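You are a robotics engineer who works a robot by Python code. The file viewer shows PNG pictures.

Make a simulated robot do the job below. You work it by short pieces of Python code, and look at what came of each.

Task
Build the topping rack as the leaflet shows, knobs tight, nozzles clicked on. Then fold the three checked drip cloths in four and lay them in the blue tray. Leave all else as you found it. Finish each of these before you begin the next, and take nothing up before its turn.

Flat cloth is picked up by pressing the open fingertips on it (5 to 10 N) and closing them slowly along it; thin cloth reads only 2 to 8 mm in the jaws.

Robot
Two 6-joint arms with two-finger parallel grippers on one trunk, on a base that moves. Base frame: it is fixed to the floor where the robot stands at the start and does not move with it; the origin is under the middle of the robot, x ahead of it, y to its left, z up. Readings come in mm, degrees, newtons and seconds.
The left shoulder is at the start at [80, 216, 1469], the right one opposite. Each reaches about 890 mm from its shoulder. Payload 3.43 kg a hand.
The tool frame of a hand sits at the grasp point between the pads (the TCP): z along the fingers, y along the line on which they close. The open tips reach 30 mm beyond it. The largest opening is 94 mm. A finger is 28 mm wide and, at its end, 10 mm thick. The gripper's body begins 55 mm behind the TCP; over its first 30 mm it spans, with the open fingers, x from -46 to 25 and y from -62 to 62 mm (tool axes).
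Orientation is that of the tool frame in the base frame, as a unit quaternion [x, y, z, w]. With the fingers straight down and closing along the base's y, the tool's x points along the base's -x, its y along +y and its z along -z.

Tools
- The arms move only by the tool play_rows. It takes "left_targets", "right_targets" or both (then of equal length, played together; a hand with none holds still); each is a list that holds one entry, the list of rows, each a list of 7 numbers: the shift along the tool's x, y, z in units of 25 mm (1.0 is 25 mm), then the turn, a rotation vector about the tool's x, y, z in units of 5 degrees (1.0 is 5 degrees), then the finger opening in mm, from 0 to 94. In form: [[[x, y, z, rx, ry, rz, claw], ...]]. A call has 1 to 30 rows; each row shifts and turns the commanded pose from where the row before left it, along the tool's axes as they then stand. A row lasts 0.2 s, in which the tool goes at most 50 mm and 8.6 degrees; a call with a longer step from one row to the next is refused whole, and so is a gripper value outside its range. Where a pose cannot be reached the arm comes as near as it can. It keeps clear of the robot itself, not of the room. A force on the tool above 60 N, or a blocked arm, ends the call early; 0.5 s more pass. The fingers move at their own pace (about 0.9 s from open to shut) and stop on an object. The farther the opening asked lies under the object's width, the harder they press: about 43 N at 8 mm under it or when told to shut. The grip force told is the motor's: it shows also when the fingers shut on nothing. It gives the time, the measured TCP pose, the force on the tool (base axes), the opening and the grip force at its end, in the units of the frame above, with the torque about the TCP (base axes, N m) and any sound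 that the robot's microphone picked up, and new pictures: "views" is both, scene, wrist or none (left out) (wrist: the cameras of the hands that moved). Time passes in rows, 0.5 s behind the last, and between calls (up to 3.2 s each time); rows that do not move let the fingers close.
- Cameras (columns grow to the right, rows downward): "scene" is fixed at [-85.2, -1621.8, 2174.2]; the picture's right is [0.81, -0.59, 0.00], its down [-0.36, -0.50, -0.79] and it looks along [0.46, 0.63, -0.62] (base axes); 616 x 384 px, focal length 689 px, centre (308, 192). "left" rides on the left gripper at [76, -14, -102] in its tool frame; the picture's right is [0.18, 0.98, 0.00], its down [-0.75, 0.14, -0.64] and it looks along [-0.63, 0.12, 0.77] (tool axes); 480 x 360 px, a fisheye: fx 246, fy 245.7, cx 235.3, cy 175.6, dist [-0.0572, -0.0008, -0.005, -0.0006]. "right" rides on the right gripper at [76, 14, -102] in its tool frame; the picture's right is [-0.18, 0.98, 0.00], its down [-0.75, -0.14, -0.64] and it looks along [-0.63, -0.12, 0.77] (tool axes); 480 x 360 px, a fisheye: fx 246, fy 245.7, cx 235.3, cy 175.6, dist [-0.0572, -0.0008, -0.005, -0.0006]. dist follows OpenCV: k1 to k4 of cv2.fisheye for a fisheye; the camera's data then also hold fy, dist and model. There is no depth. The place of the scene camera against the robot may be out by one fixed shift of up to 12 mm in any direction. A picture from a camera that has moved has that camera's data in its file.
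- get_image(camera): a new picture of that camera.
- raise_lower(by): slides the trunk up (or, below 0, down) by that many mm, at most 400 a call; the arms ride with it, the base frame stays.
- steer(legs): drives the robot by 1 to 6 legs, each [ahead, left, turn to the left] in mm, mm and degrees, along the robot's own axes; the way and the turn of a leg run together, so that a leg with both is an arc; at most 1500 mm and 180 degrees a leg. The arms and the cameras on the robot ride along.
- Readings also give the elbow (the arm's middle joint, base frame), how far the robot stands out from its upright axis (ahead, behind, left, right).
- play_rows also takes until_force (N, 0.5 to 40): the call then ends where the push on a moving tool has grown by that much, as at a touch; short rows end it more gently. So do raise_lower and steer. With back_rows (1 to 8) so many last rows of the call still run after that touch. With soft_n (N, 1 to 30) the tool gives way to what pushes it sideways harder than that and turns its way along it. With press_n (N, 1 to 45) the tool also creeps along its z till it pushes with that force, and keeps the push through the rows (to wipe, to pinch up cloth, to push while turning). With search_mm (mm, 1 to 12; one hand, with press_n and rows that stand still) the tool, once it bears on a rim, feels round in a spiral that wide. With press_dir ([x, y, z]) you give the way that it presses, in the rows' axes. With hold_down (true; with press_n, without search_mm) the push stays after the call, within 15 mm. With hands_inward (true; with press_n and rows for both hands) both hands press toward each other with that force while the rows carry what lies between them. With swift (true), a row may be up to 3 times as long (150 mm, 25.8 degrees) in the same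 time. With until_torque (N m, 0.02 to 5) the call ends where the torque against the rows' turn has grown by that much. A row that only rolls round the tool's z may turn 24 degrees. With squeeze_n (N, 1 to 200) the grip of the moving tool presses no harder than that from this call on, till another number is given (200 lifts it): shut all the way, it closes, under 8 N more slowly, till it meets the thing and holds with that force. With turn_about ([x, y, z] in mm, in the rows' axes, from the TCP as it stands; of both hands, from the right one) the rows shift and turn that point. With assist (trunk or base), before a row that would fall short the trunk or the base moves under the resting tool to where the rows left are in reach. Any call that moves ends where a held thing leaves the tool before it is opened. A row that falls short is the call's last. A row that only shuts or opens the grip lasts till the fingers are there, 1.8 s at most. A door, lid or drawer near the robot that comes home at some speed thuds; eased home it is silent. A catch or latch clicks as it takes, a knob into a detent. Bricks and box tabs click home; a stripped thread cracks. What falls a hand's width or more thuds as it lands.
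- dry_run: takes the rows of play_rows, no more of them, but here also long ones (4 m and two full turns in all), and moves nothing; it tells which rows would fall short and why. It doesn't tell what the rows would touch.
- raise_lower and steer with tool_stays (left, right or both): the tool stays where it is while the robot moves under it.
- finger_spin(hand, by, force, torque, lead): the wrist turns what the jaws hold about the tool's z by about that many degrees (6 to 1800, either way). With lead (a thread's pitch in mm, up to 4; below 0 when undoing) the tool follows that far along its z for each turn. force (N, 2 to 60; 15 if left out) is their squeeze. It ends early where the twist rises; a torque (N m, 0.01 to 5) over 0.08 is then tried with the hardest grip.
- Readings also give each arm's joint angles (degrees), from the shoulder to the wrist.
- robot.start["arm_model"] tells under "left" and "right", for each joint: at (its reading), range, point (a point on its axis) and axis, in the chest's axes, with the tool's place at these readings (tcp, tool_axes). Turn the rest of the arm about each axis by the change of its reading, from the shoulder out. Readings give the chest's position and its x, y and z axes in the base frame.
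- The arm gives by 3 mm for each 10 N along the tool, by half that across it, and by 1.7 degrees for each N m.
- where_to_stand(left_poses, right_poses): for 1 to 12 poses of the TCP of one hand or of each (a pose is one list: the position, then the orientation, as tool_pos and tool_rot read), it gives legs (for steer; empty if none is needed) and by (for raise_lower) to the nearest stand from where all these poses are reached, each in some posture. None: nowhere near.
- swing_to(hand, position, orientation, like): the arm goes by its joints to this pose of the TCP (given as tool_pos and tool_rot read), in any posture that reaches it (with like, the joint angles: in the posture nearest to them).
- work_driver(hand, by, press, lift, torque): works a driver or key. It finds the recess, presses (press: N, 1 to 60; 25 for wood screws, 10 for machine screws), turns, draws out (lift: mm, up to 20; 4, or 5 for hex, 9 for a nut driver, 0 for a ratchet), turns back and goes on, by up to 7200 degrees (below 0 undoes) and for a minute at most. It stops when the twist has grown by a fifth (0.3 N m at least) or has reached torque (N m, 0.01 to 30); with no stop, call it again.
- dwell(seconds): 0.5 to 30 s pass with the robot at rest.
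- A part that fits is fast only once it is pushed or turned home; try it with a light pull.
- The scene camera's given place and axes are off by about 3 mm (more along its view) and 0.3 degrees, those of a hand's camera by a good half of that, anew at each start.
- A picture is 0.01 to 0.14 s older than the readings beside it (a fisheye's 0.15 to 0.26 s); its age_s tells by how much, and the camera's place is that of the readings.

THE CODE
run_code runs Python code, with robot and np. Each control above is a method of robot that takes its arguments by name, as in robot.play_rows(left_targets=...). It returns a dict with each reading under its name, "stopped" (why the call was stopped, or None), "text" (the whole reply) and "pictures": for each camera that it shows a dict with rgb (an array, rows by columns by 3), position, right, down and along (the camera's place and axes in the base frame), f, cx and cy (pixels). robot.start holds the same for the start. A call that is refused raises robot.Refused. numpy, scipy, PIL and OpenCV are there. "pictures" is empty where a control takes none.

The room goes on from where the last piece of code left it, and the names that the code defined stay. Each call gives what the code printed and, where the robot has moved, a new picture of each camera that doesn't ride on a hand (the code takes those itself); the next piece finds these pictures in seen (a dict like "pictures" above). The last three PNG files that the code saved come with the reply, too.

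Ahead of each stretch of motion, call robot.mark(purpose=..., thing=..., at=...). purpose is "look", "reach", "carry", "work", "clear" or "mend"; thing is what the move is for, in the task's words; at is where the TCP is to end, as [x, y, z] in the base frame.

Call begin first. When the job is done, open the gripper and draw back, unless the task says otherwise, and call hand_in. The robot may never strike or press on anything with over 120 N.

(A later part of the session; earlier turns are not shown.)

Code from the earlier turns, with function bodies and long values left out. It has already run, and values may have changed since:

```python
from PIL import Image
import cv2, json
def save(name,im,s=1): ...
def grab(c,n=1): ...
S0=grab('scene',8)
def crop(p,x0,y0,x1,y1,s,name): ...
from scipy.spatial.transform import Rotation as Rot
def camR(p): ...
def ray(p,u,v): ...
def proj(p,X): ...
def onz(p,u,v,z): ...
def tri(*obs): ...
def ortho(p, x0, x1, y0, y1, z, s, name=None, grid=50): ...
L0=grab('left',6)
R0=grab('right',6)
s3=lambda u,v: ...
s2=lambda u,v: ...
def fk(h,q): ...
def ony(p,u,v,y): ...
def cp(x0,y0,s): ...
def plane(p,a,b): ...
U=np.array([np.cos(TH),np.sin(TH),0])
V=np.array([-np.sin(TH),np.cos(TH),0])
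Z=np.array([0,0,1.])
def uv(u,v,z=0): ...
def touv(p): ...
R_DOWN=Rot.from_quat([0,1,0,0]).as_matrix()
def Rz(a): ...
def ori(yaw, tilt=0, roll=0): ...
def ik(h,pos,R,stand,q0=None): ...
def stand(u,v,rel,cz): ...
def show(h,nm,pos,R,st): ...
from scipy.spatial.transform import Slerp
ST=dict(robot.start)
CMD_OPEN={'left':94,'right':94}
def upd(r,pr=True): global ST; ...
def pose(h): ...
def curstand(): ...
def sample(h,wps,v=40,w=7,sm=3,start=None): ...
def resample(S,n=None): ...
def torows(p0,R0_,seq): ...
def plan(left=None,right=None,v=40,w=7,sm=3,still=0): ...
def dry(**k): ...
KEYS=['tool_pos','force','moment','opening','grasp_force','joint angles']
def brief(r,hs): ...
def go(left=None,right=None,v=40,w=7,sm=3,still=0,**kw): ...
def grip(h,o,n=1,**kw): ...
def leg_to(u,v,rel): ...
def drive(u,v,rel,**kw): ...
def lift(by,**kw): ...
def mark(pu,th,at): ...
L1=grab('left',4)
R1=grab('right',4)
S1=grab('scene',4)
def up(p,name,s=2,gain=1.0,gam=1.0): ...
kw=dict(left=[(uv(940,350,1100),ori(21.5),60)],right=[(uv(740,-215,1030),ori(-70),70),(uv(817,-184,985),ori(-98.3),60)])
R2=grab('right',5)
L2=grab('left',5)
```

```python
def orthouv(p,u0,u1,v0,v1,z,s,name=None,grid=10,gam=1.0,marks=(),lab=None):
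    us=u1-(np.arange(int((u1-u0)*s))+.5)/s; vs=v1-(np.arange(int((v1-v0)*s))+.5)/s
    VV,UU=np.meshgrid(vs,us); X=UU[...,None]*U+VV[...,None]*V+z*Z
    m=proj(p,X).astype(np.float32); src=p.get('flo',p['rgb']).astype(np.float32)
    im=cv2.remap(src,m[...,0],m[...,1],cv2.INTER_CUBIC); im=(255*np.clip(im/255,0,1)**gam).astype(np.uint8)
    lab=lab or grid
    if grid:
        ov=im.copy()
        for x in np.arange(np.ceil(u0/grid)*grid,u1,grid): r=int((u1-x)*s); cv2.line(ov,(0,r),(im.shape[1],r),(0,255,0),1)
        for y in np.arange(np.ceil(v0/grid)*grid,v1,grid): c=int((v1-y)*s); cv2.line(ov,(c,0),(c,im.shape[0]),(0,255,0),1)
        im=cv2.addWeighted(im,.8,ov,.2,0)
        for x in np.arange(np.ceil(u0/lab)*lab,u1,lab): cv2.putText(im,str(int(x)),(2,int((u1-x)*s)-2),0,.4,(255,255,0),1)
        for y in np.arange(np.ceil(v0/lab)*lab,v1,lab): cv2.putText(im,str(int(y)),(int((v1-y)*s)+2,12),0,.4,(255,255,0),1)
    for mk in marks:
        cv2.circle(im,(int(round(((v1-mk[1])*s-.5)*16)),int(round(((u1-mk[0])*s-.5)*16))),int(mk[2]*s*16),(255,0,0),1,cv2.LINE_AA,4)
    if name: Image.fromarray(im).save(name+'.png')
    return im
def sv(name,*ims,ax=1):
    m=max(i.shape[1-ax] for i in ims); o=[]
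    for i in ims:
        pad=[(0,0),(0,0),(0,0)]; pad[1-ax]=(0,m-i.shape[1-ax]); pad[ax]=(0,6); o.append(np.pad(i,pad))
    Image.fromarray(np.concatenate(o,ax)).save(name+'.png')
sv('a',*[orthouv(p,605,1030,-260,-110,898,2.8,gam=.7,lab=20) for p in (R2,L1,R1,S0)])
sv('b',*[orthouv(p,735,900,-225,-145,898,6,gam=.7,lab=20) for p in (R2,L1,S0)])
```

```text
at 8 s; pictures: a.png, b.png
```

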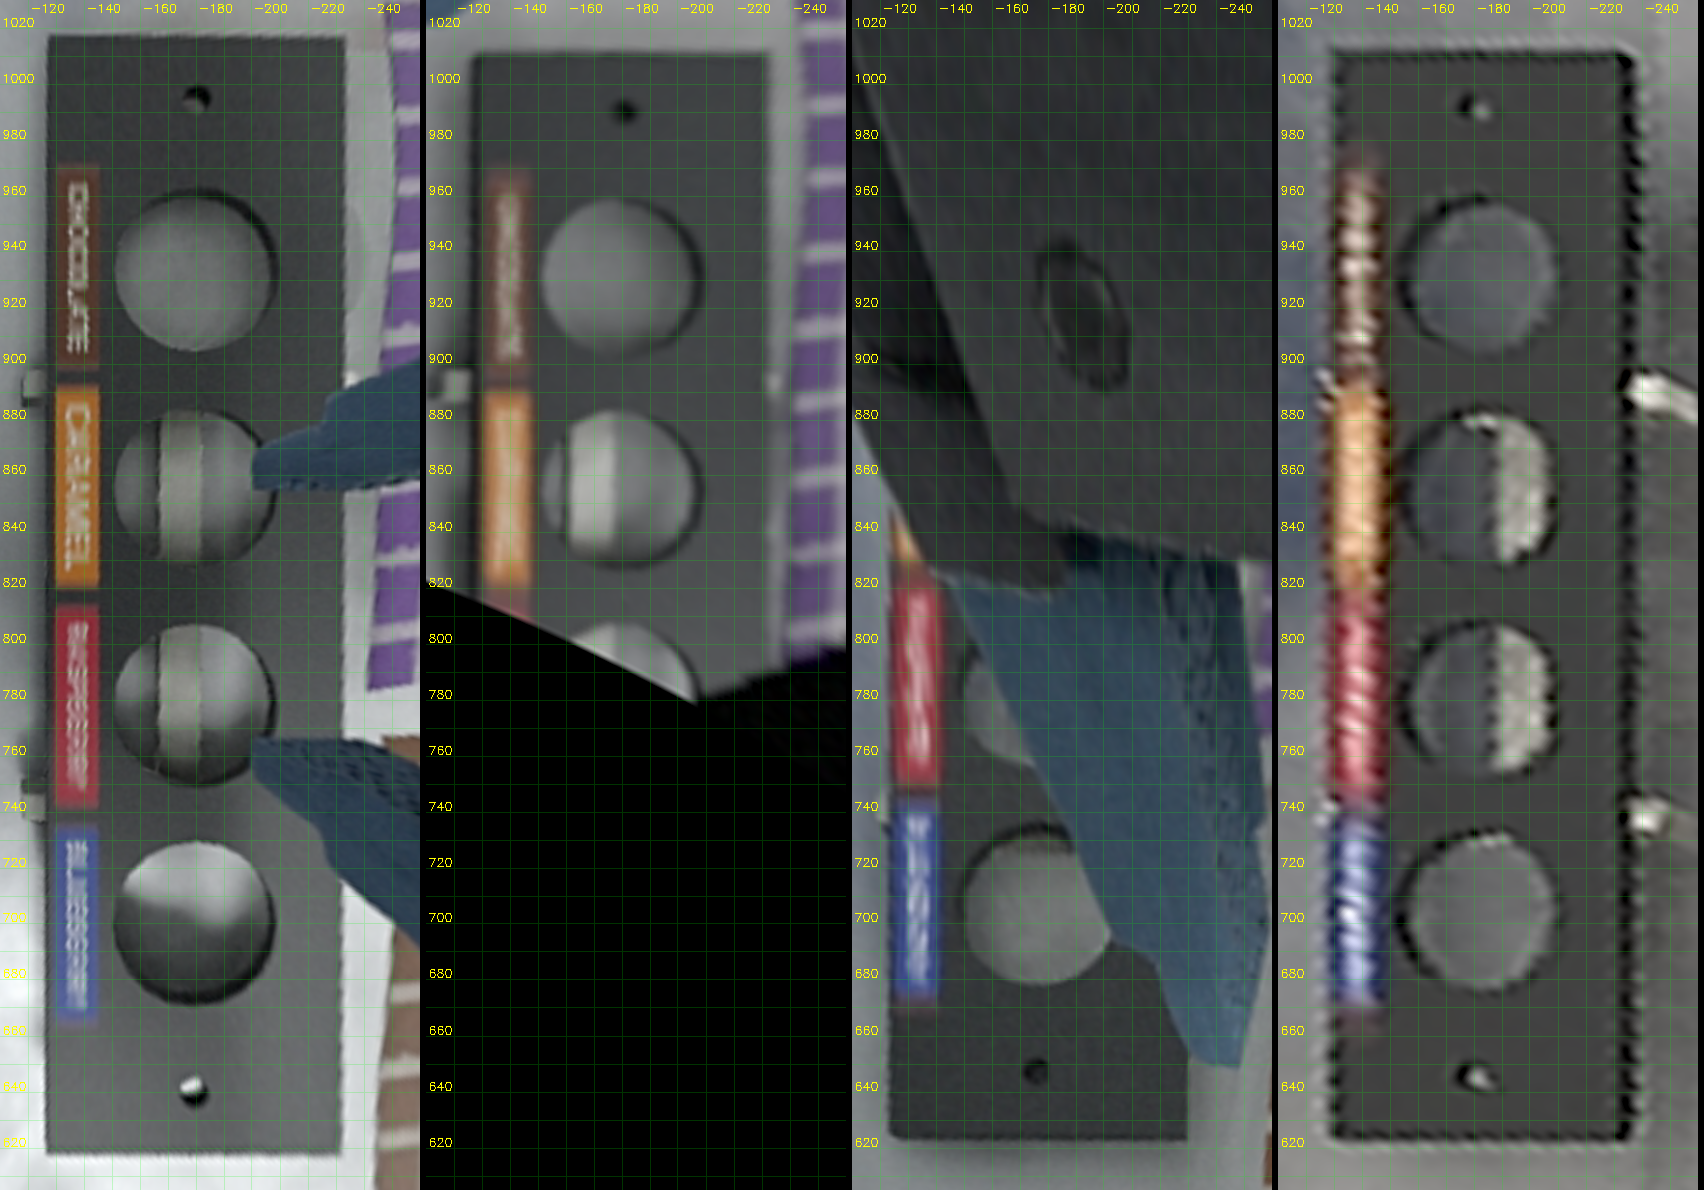

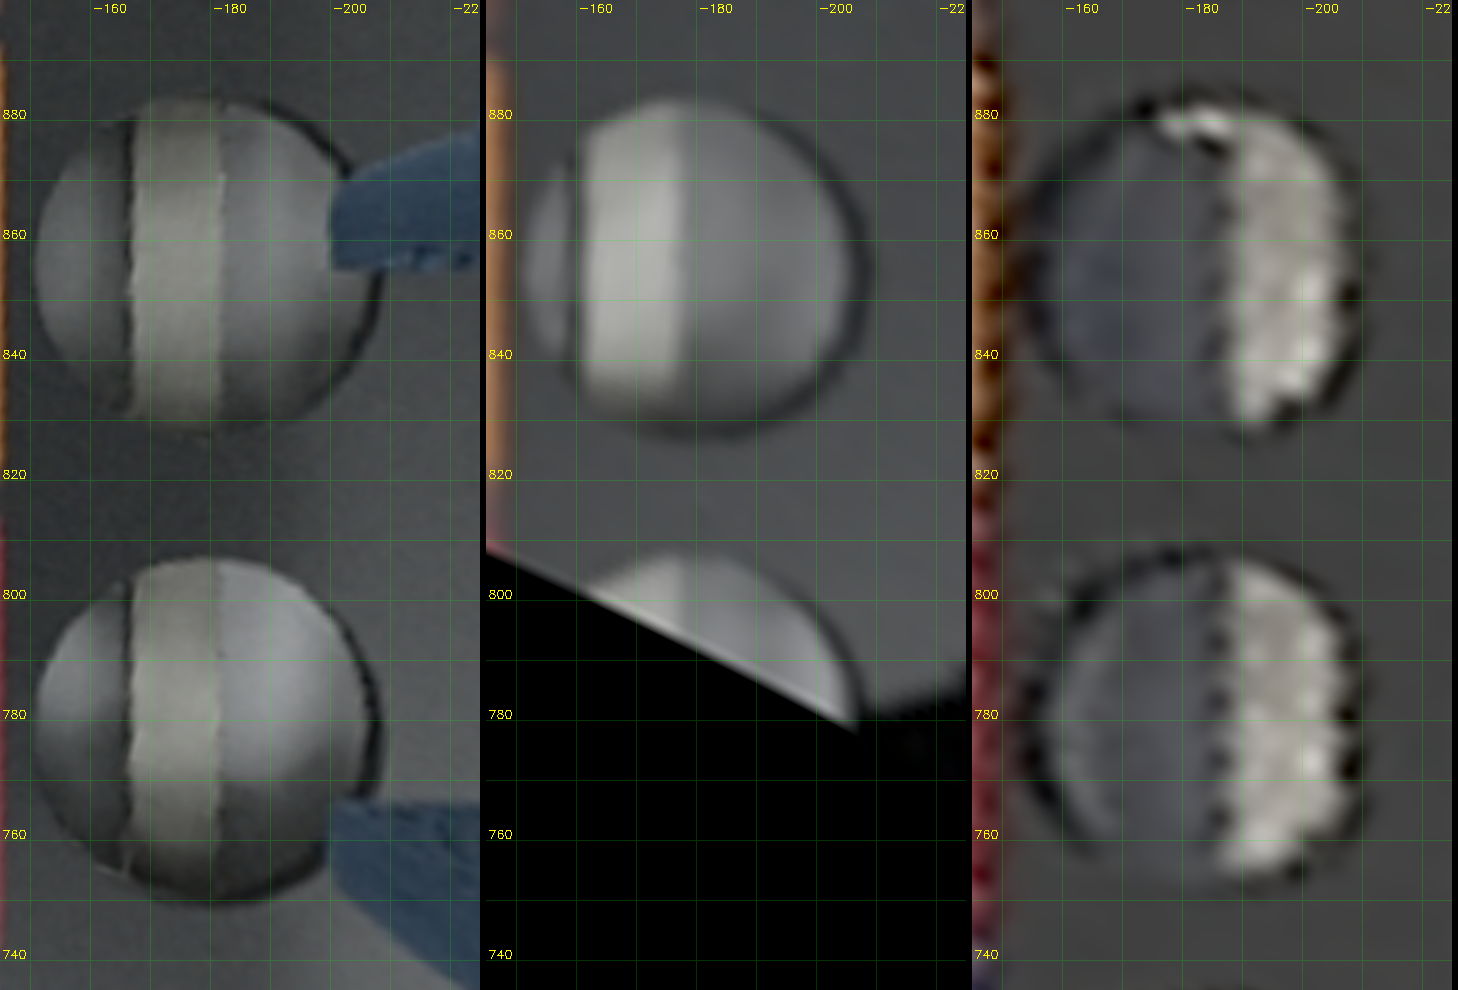

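```python
def tool_of(p,h):
    # tool pose belonging to a hand camera picture
    return p['tool']
for p,h in((R2,'right'),(L2,'left')): p['tool']=pose(h); p['open']=ST[h+'_opening']; p['h']=h
_g=grab
def grab(c,n=4):
    p=_g(c,n)
    if c!='scene': p['tool']=pose(c); p['open']=ST[c+'_opening']
    p['h']=c
    return p
for p in (L0,L1): p['h']='left'
for p in (R0,R1): p['h']='right'
S0['h']=S1['h']='scene'
def zoom(p,x0,y0,x1,y1,s,pts=(),gam=.7,lines=()):
    im=cv2.resize(p.get('flo',p['rgb'])[y0:y1,x0:x1].astype(np.float32),None,fx=s,fy=s,interpolation=cv2.INTER_CUBIC)
    im=(255*np.clip(im/255,0,1)**gam).astype(np.uint8)
    f=lambda X:((proj(p,X)-[x0,y0]+.5)*s-.5)
    for X in pts:
        q=f(X); cv2.circle(im,(int(q[0]),int(q[1])),2,(255,0,0),-1)
    for Ls in lines:
        cv2.polylines(im,[np.int32(f(np.array(Ls))*16)],False,(255,0,0),1,cv2.LINE_AA,4)
    return im
def fingerpts(p):
    t,R=p['tool']; o=p['open']/2
    return [t+R@np.array([x,s*(o+d),z]) for x in(-14,14) for s in(-1,1) for d,z in((0,30),(10,30),(0,0))]
sv('a',zoom(R2,120,90,350,240,6,fingerpts(R2),.5))
sv('b',zoom(L2,120,80,350,230,6,fingerpts(L2),.6))
sv('c',zoom(L0,20,20,120,110,7,gam=.8),zoom(R1,400,10,480,110,7,gam=.8))
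```

```text
at 8 s; pictures: a.png, b.png, c.png
```

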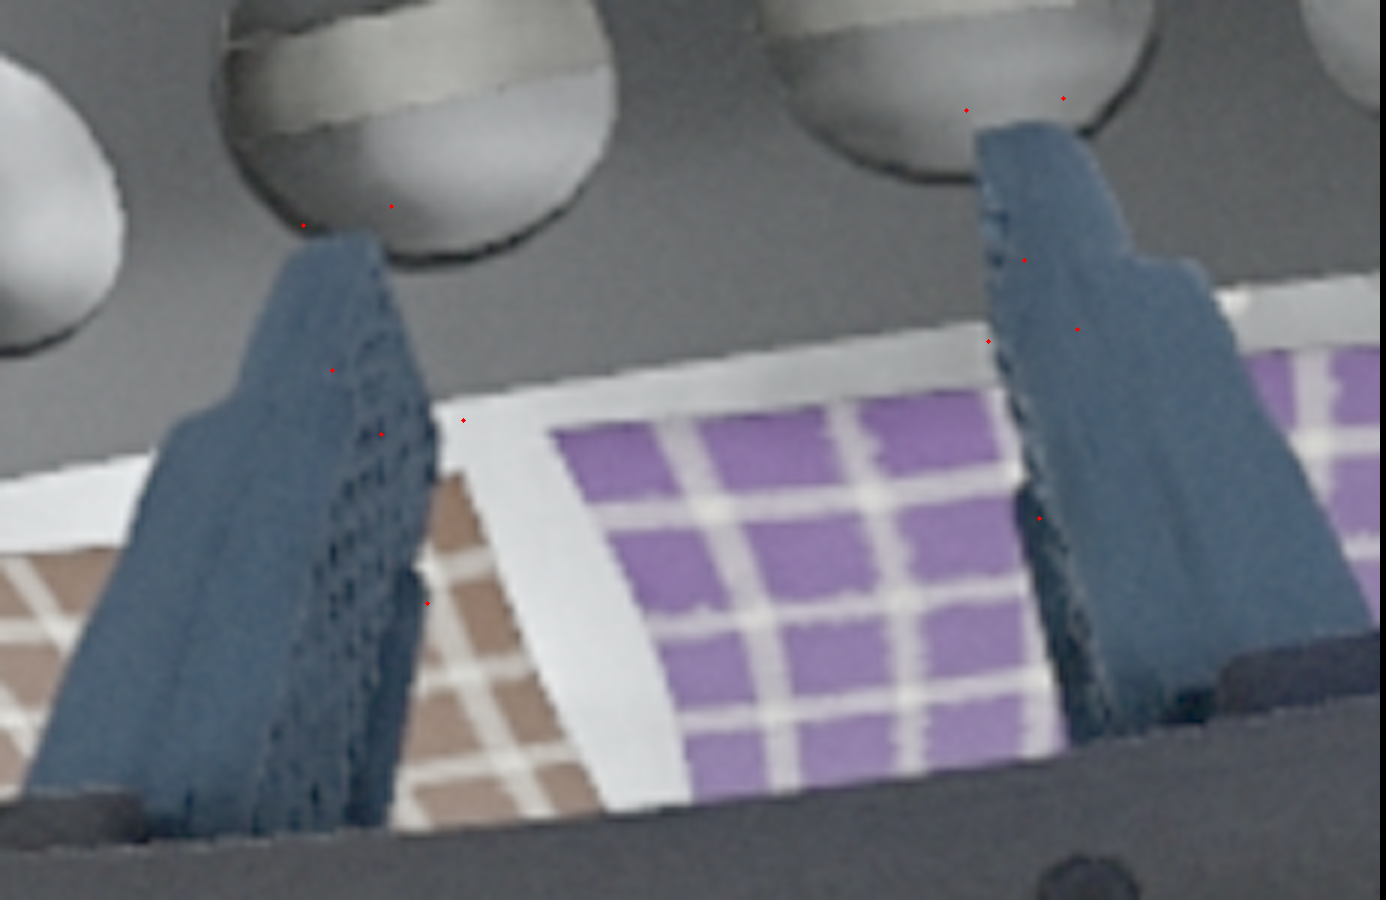

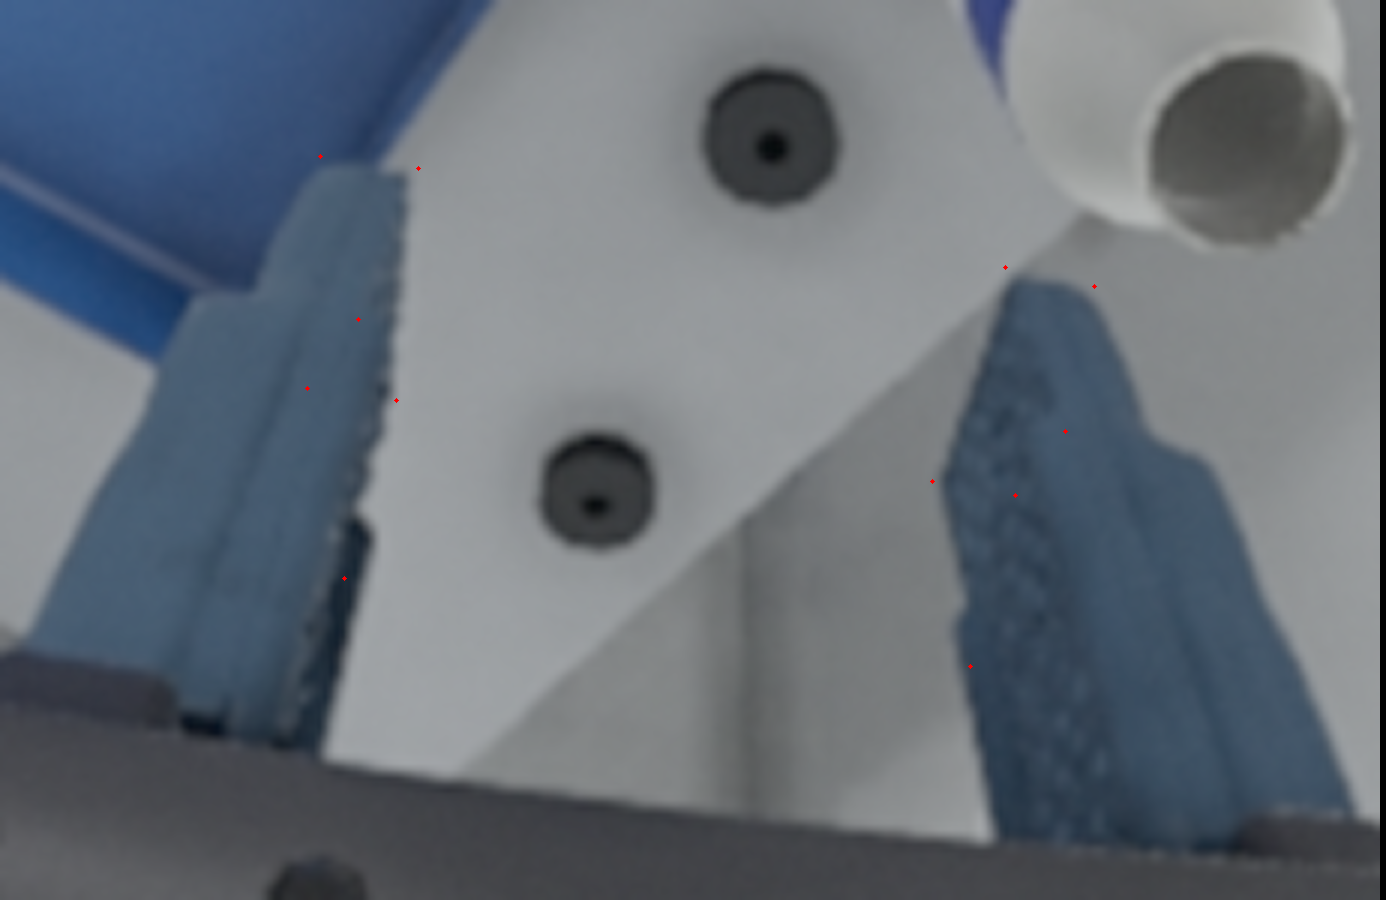

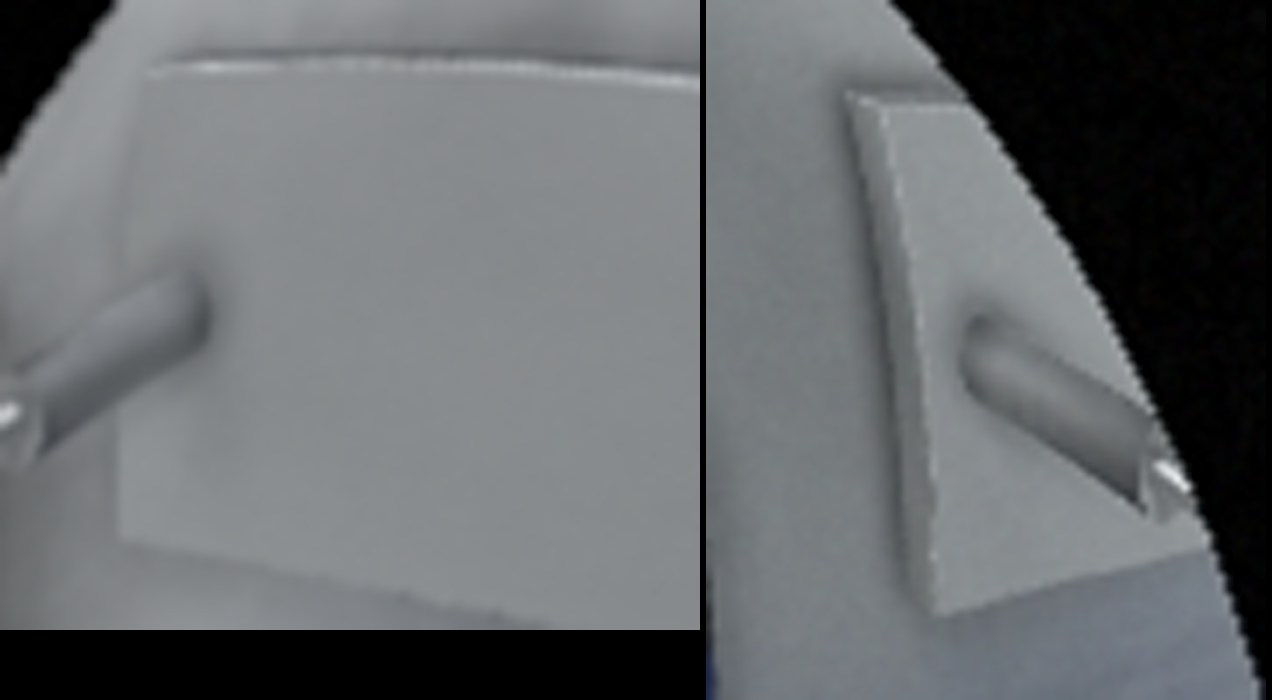

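```python
pg=uv(817.2,-177.3,922.5)
mark('reach','holed plate of the topping rack',pg)
go(right=[(pg+Z*25,ori(-98.6),48,25),(pg,None,46,12)])
R3=grab('right',4)
sv('a',zoom(R3,0,0,480,300,3,gam=.7))
```

```text
t 10.0 stopped: None | chest z 1508.0
  right uv [ 816.8 -176.7  922.6] tool_pos=[781.7, -295.5, 922.6] force=[-1.2, 0.4, 0.2] moment=[-0.12, 0.06, 0.16] opening=46.0 grasp_force=0.0 joint angles=[-11.9, 20.0, 0.0, 67.2, 0.4, -87.5, 89.6]
  >> right joints allow a turn about the tool's z of: [80.0, -260.0]
at 10 s; pictures: scene, a.png
```

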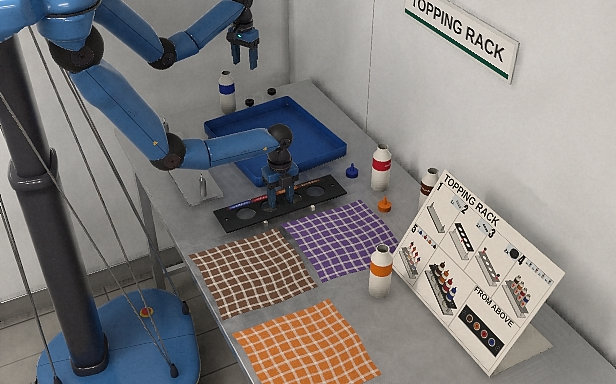

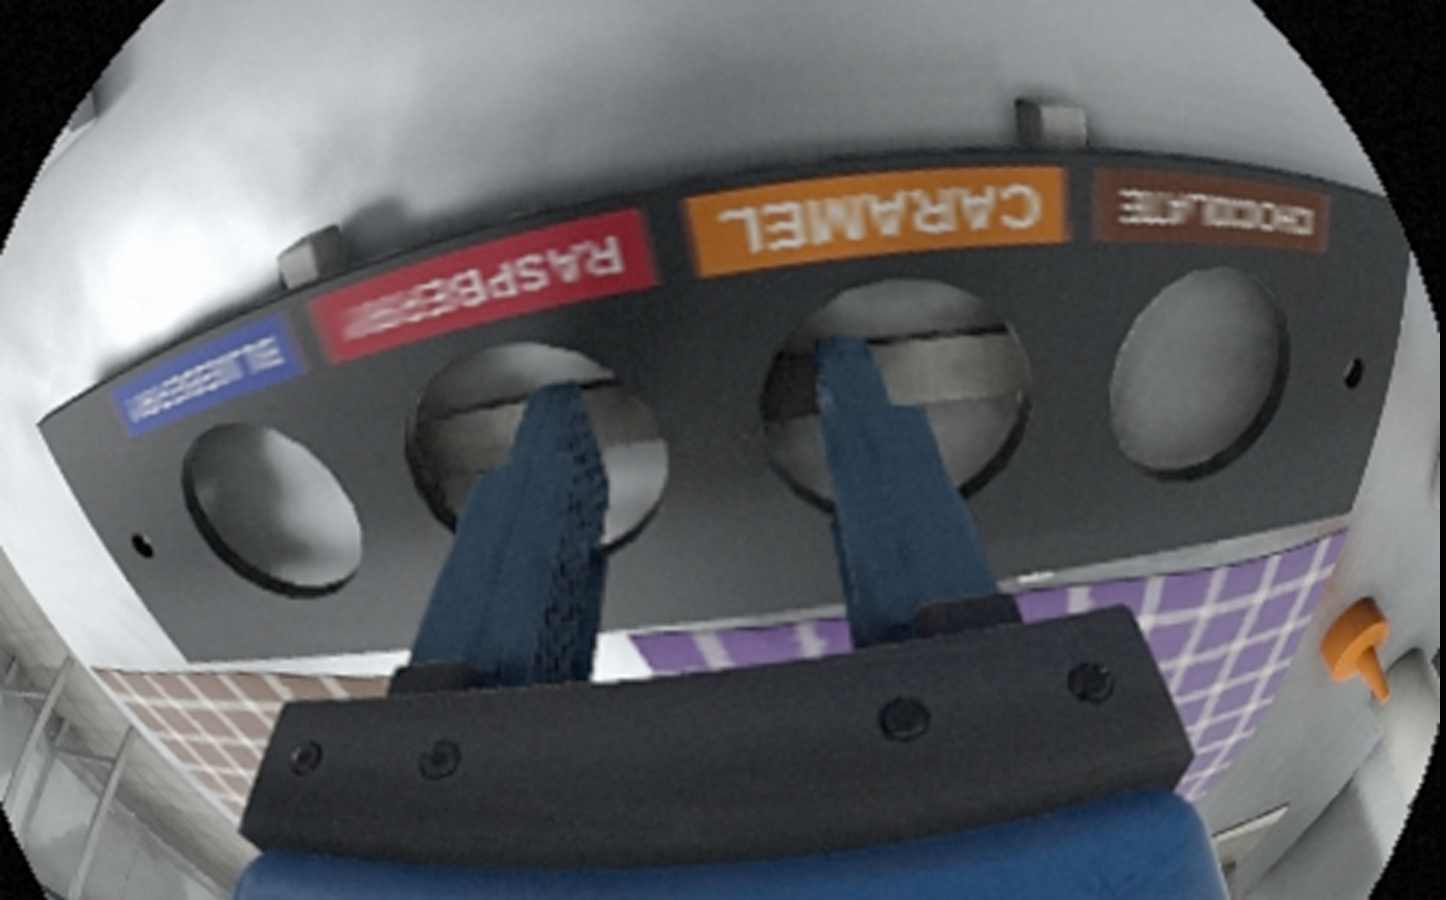

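```python
s3_=s3
pts={'hn':((217,414),(143,545)),'hf':((1238,253),(1354,373)),'c1':((127,316),(39,426)),'c2':((241,534),(189,661)),'c3':((1260,385),(1351,512))}
for k,(a,b) in pts.items():
    X,e=tri((R2,*s3(*a)),(R3,*s3(*b))); print(k,touv(X),e)
sv('a',*[orthouv(p,605,1030,-260,-110,903,2.8,gam=.7,lab=20) for p in (R2,R3,L1,R1)])
```

```text
hn [ 647.5 -176.2  904.3] [[-0.1, -0.0], [0.0, 0.0]]
hf [ 990.1 -178.4  902.9] [[0.0, 0.2], [0.0, -0.2]]
c1 [ 621.4 -127.3  901.1] [[-0.2, -0.1], [0.2, 0.1]]
c2 [ 621.5 -229.3  901.2] [[-0.2, -0.1], [0.1, 0.1]]
c3 [1012.  -229.9  903. ] [[0.1, 0.1], [-0.1, -0.1]]
at 10 s; pictures: a.png
```

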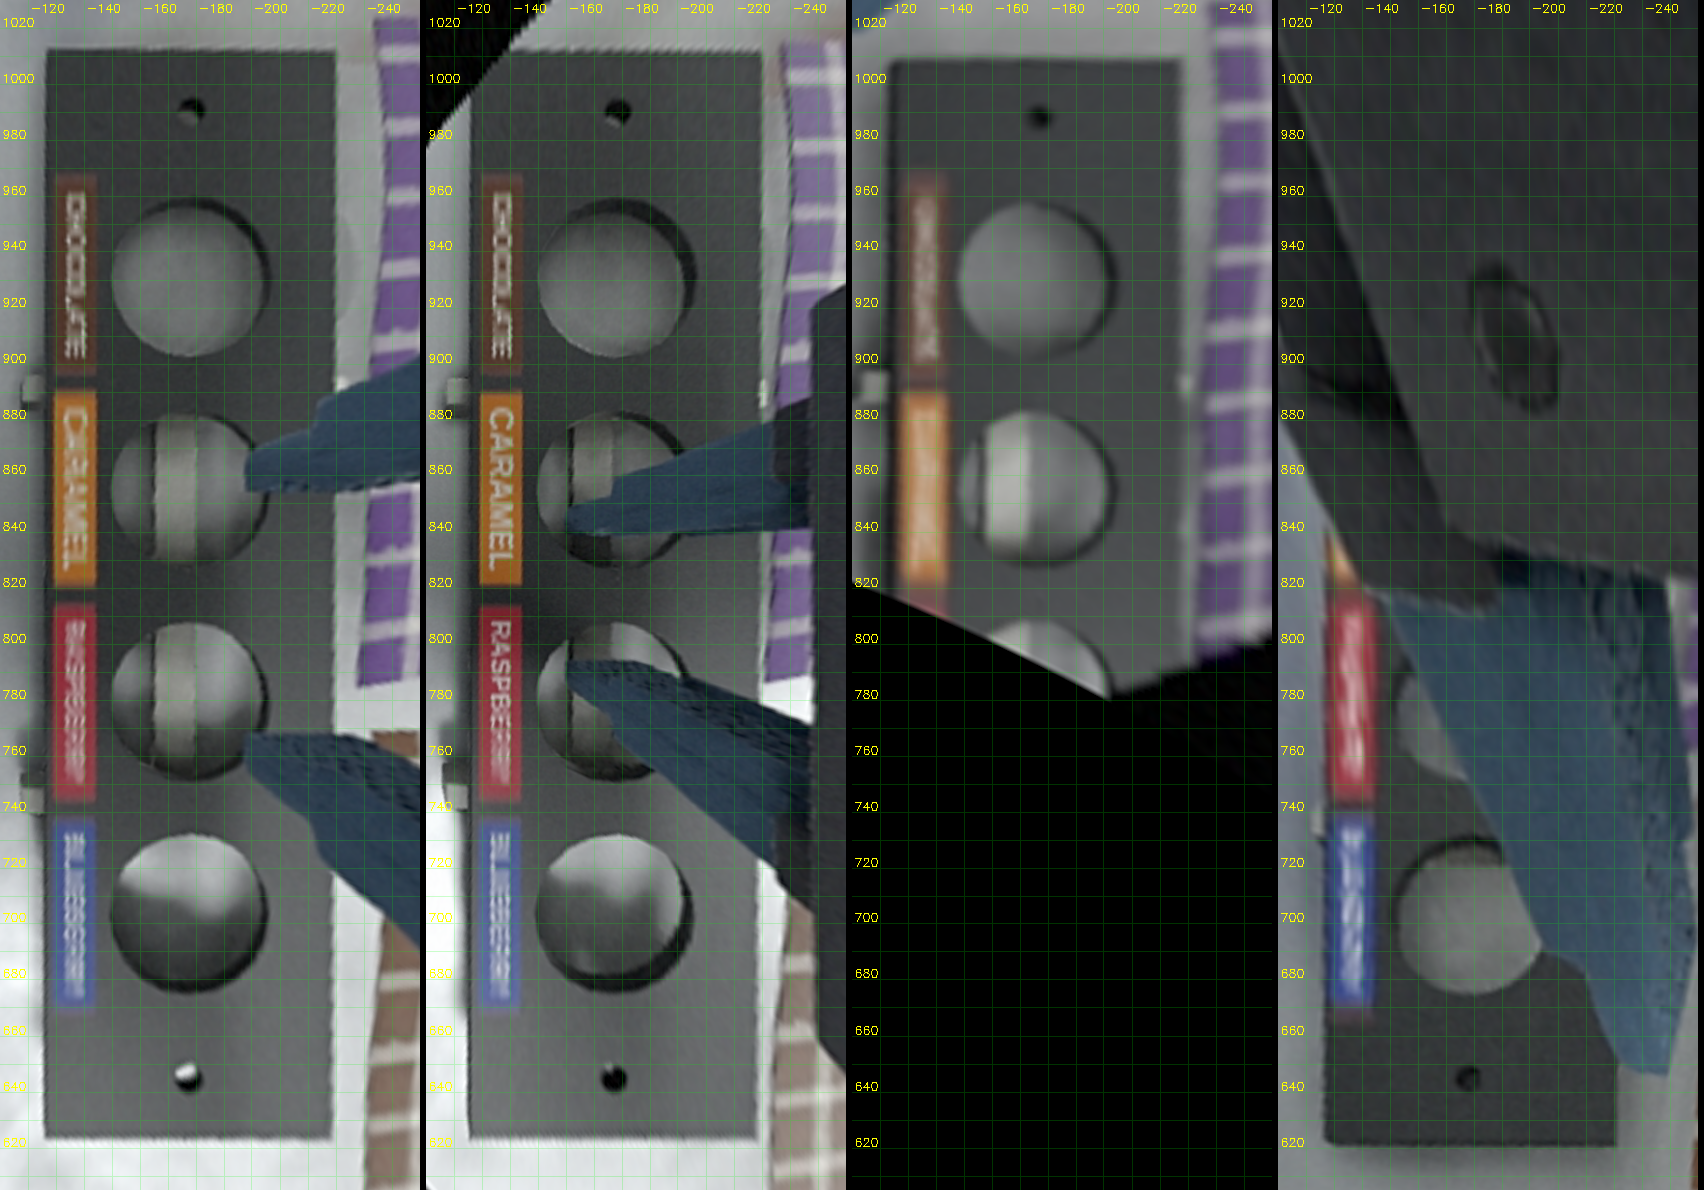

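```python
grip('right',0)
R4=grab('right',4)
mark('carry','holed plate of the topping rack',uv(630,136,975))
p,R=pose('right')
go(right=[(p+Z*25,None,0,12),(p+Z*95,None,0,30)],still=2)
R5=grab('right',4)
sv('a',zoom(R4,0,0,480,240,3,gam=.7),zoom(R5,0,0,480,240,3,gam=.7),ax=0)
```

```text
t 11.2 stopped: None | chest z 1508.0
  right uv [ 816.4 -177.   923.2] tool_pos=[781.3, -295.7, 923.2] force=[-1.2, 0.2, 2.5] moment=[-0.12, 0.0, 0.01] opening=22.5 grasp_force=43.0 joint angles=[-11.9, 19.9, 0.0, 67.4, 0.4, -87.7, 89.6]
  >> right joints allow a turn about the tool's z of: [80.0, -260.0]
t 13.1 stopped: None | chest z 1508.0
  right uv [ 816.2 -176.6 1018.3] tool_pos=[781.1, -295.3, 1018.3] force=[-1.5, -0.6, -2.9] moment=[0.0, -0.2, -0.03] opening=22.4 grasp_force=42.6 joint angles=[-11.9, 19.6, 0.0, 85.0, 0.4, -105.0, 89.7]
  >> right joints allow a turn about the tool's z of: [80.0, -260.0]
at 13 s; pictures: scene, a.png
```

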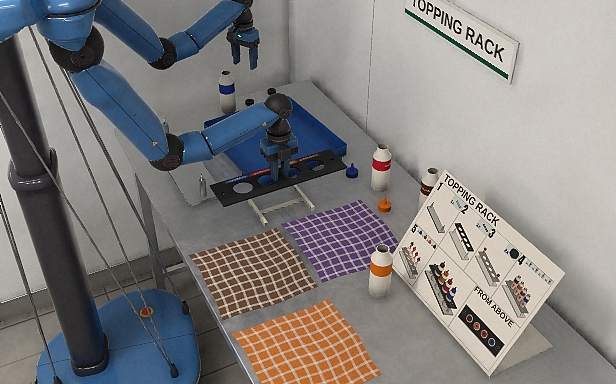

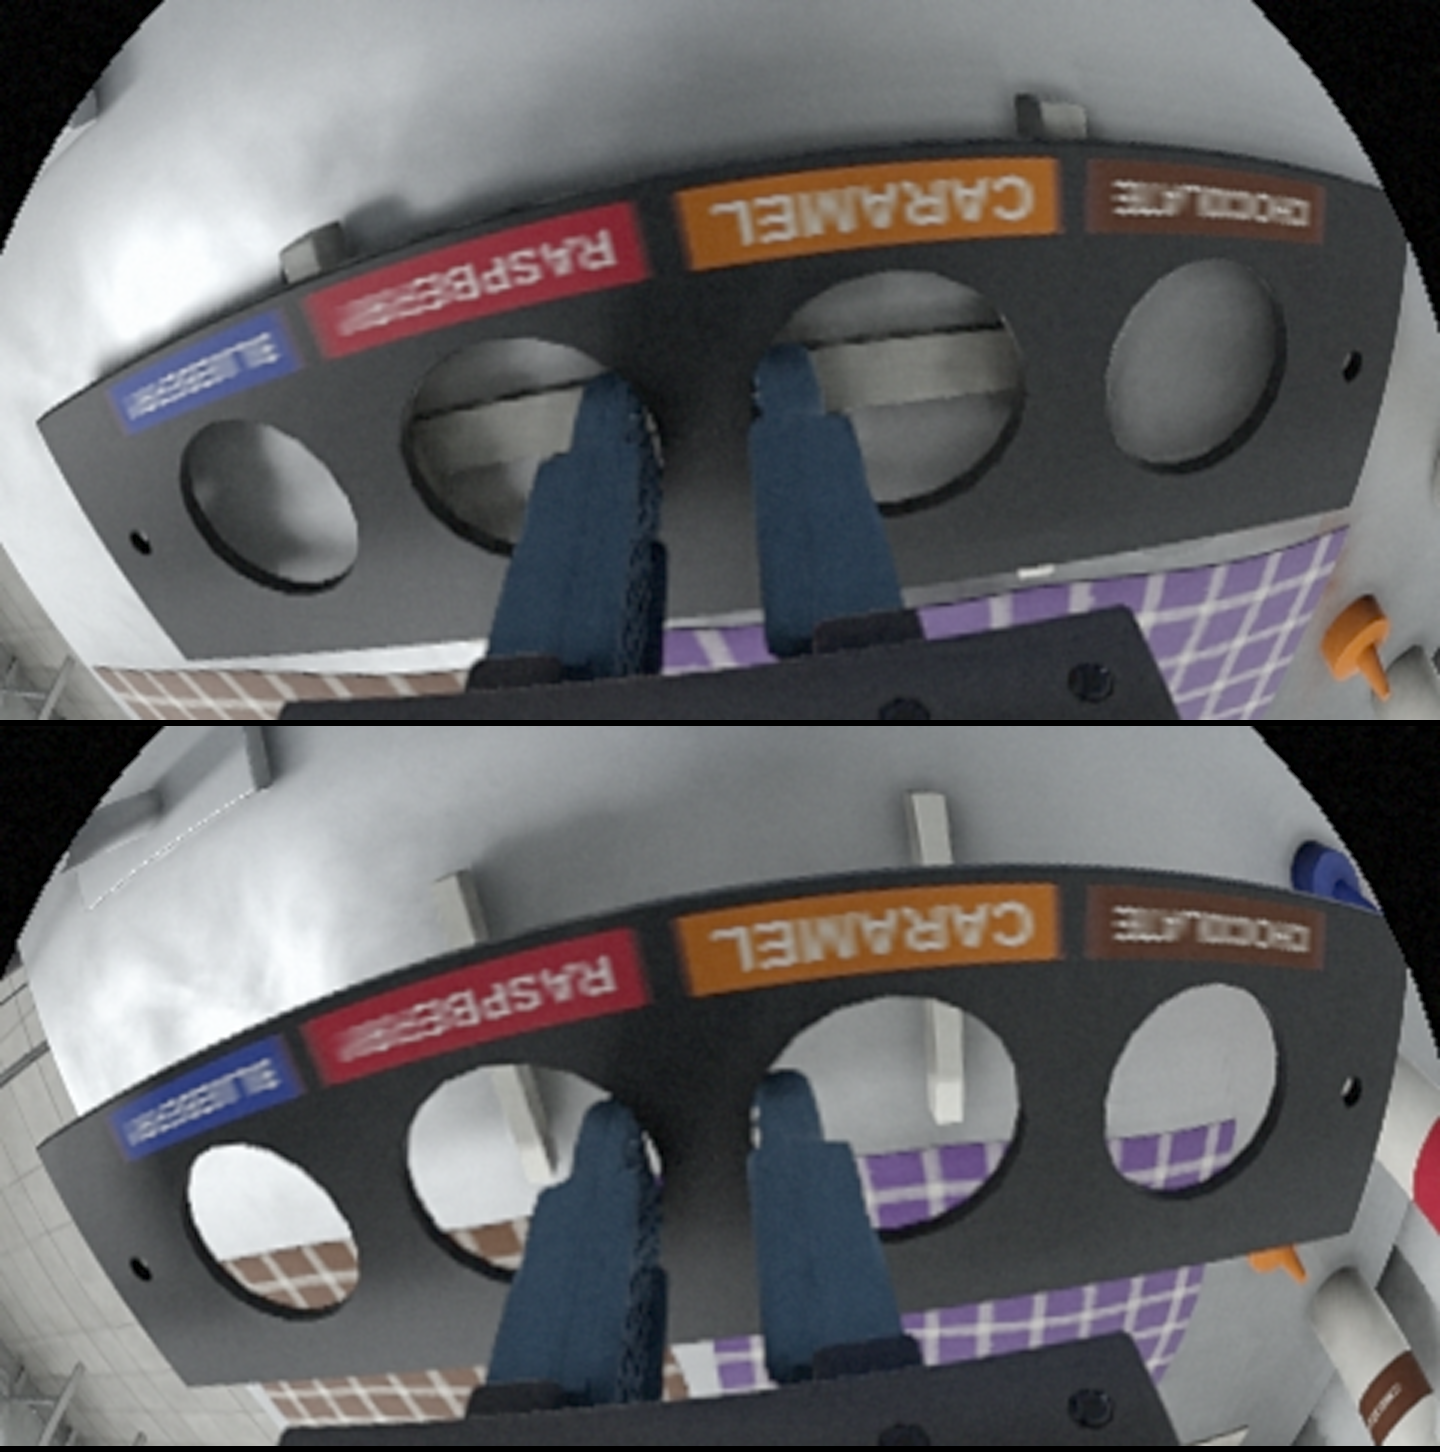

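```python
kw=dict(right=[(uv(690,138,1035),ori(-8.5),0)],v=30,w=6,sm=4)
Q=dry(**kw)
print(ik('right',uv(690,138,1035),ori(-8.5),curstand()))
```

```text
rows 18
every row is in reach
(array([ -54.3,   19. ,    0. ,   88.9,    0. , -107.9,   42.3]), np.float64(2.2111881930100695e-12), array([ 442.2, -139.8, 1177.6]))
at 13 s; pictures: scene
```

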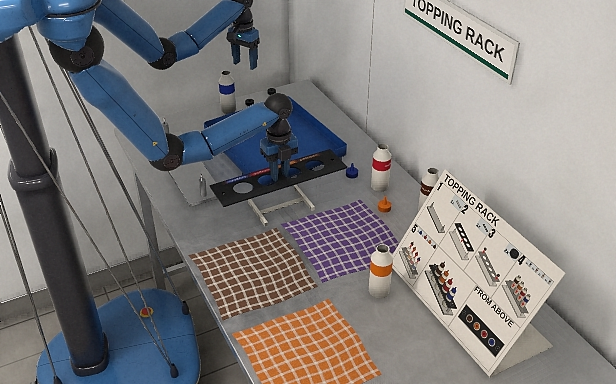

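```python
go(**kw)
R6=grab('right',6); S2=grab('scene',4)
sv('a',zoom(R6,0,0,480,240,3,gam=.8))
sv('b',orthouv(R6,560,700,-90,360,893,3.6,lab=20),orthouv(L0,560,700,-90,360,893,3.6,lab=20),ax=0)
```

```text
t 17.2 stopped: None | chest z 1508.0
  right uv [ 689.5  137.9 1033.1] tool_pos=[702.3, 34.5, 1033.1] force=[-0.8, -0.5, -2.3] moment=[0.07, -0.22, -0.07] opening=22.4 grasp_force=42.9 joint angles=[-54.5, 19.1, 0.0, 88.5, -0.2, -107.7, 42.3]
  >> right joints allow a turn about the tool's z of: [130.0, -210.0]
at 17 s; pictures: scene, a.png, b.png
```

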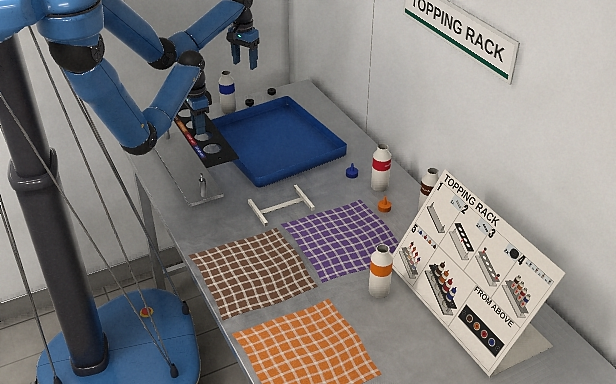

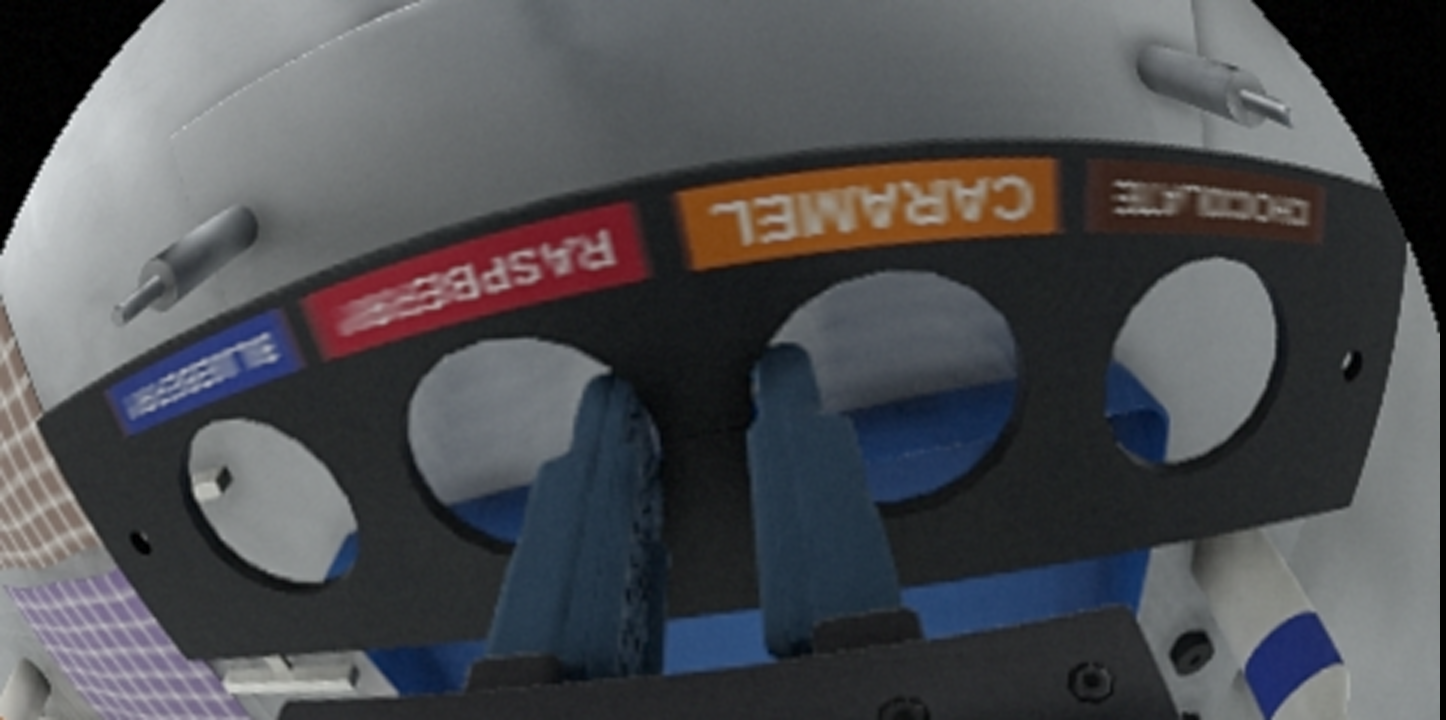

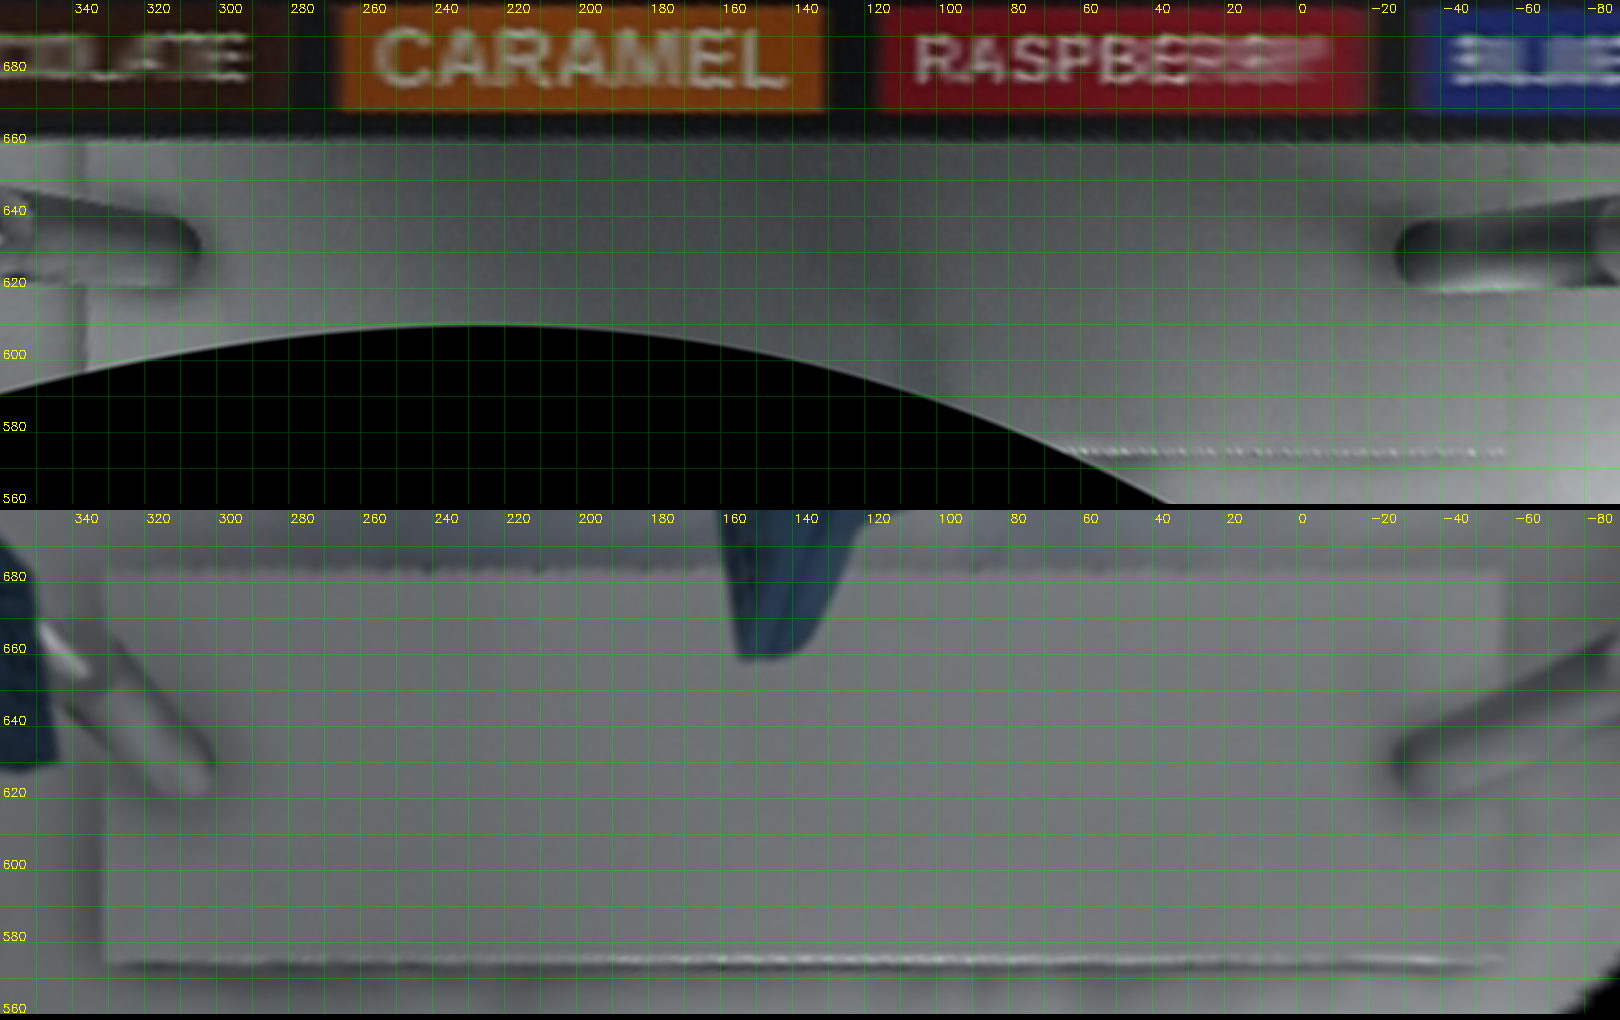

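```python
a=zoom(R6,25,60,95,120,12,gam=.8); b=zoom(R6,372,5,442,55,12,gam=.8)
c=zoom(R6,37,171,57,191,20,gam=.45); d=zoom(R6,441,112,461,132,20,gam=.45)
sv('a',a,b); sv('b',c,d)
t,R=R6['tool']; print(t,Rot.from_matrix(R@R_DOWN.T).as_euler('ZYX',degrees=True).round(2).tolist())
```

```text
[ 702.3   34.5 1033.1] [-8.6, -0.03, -0.34]
at 17 s; pictures: a.png, b.png
```

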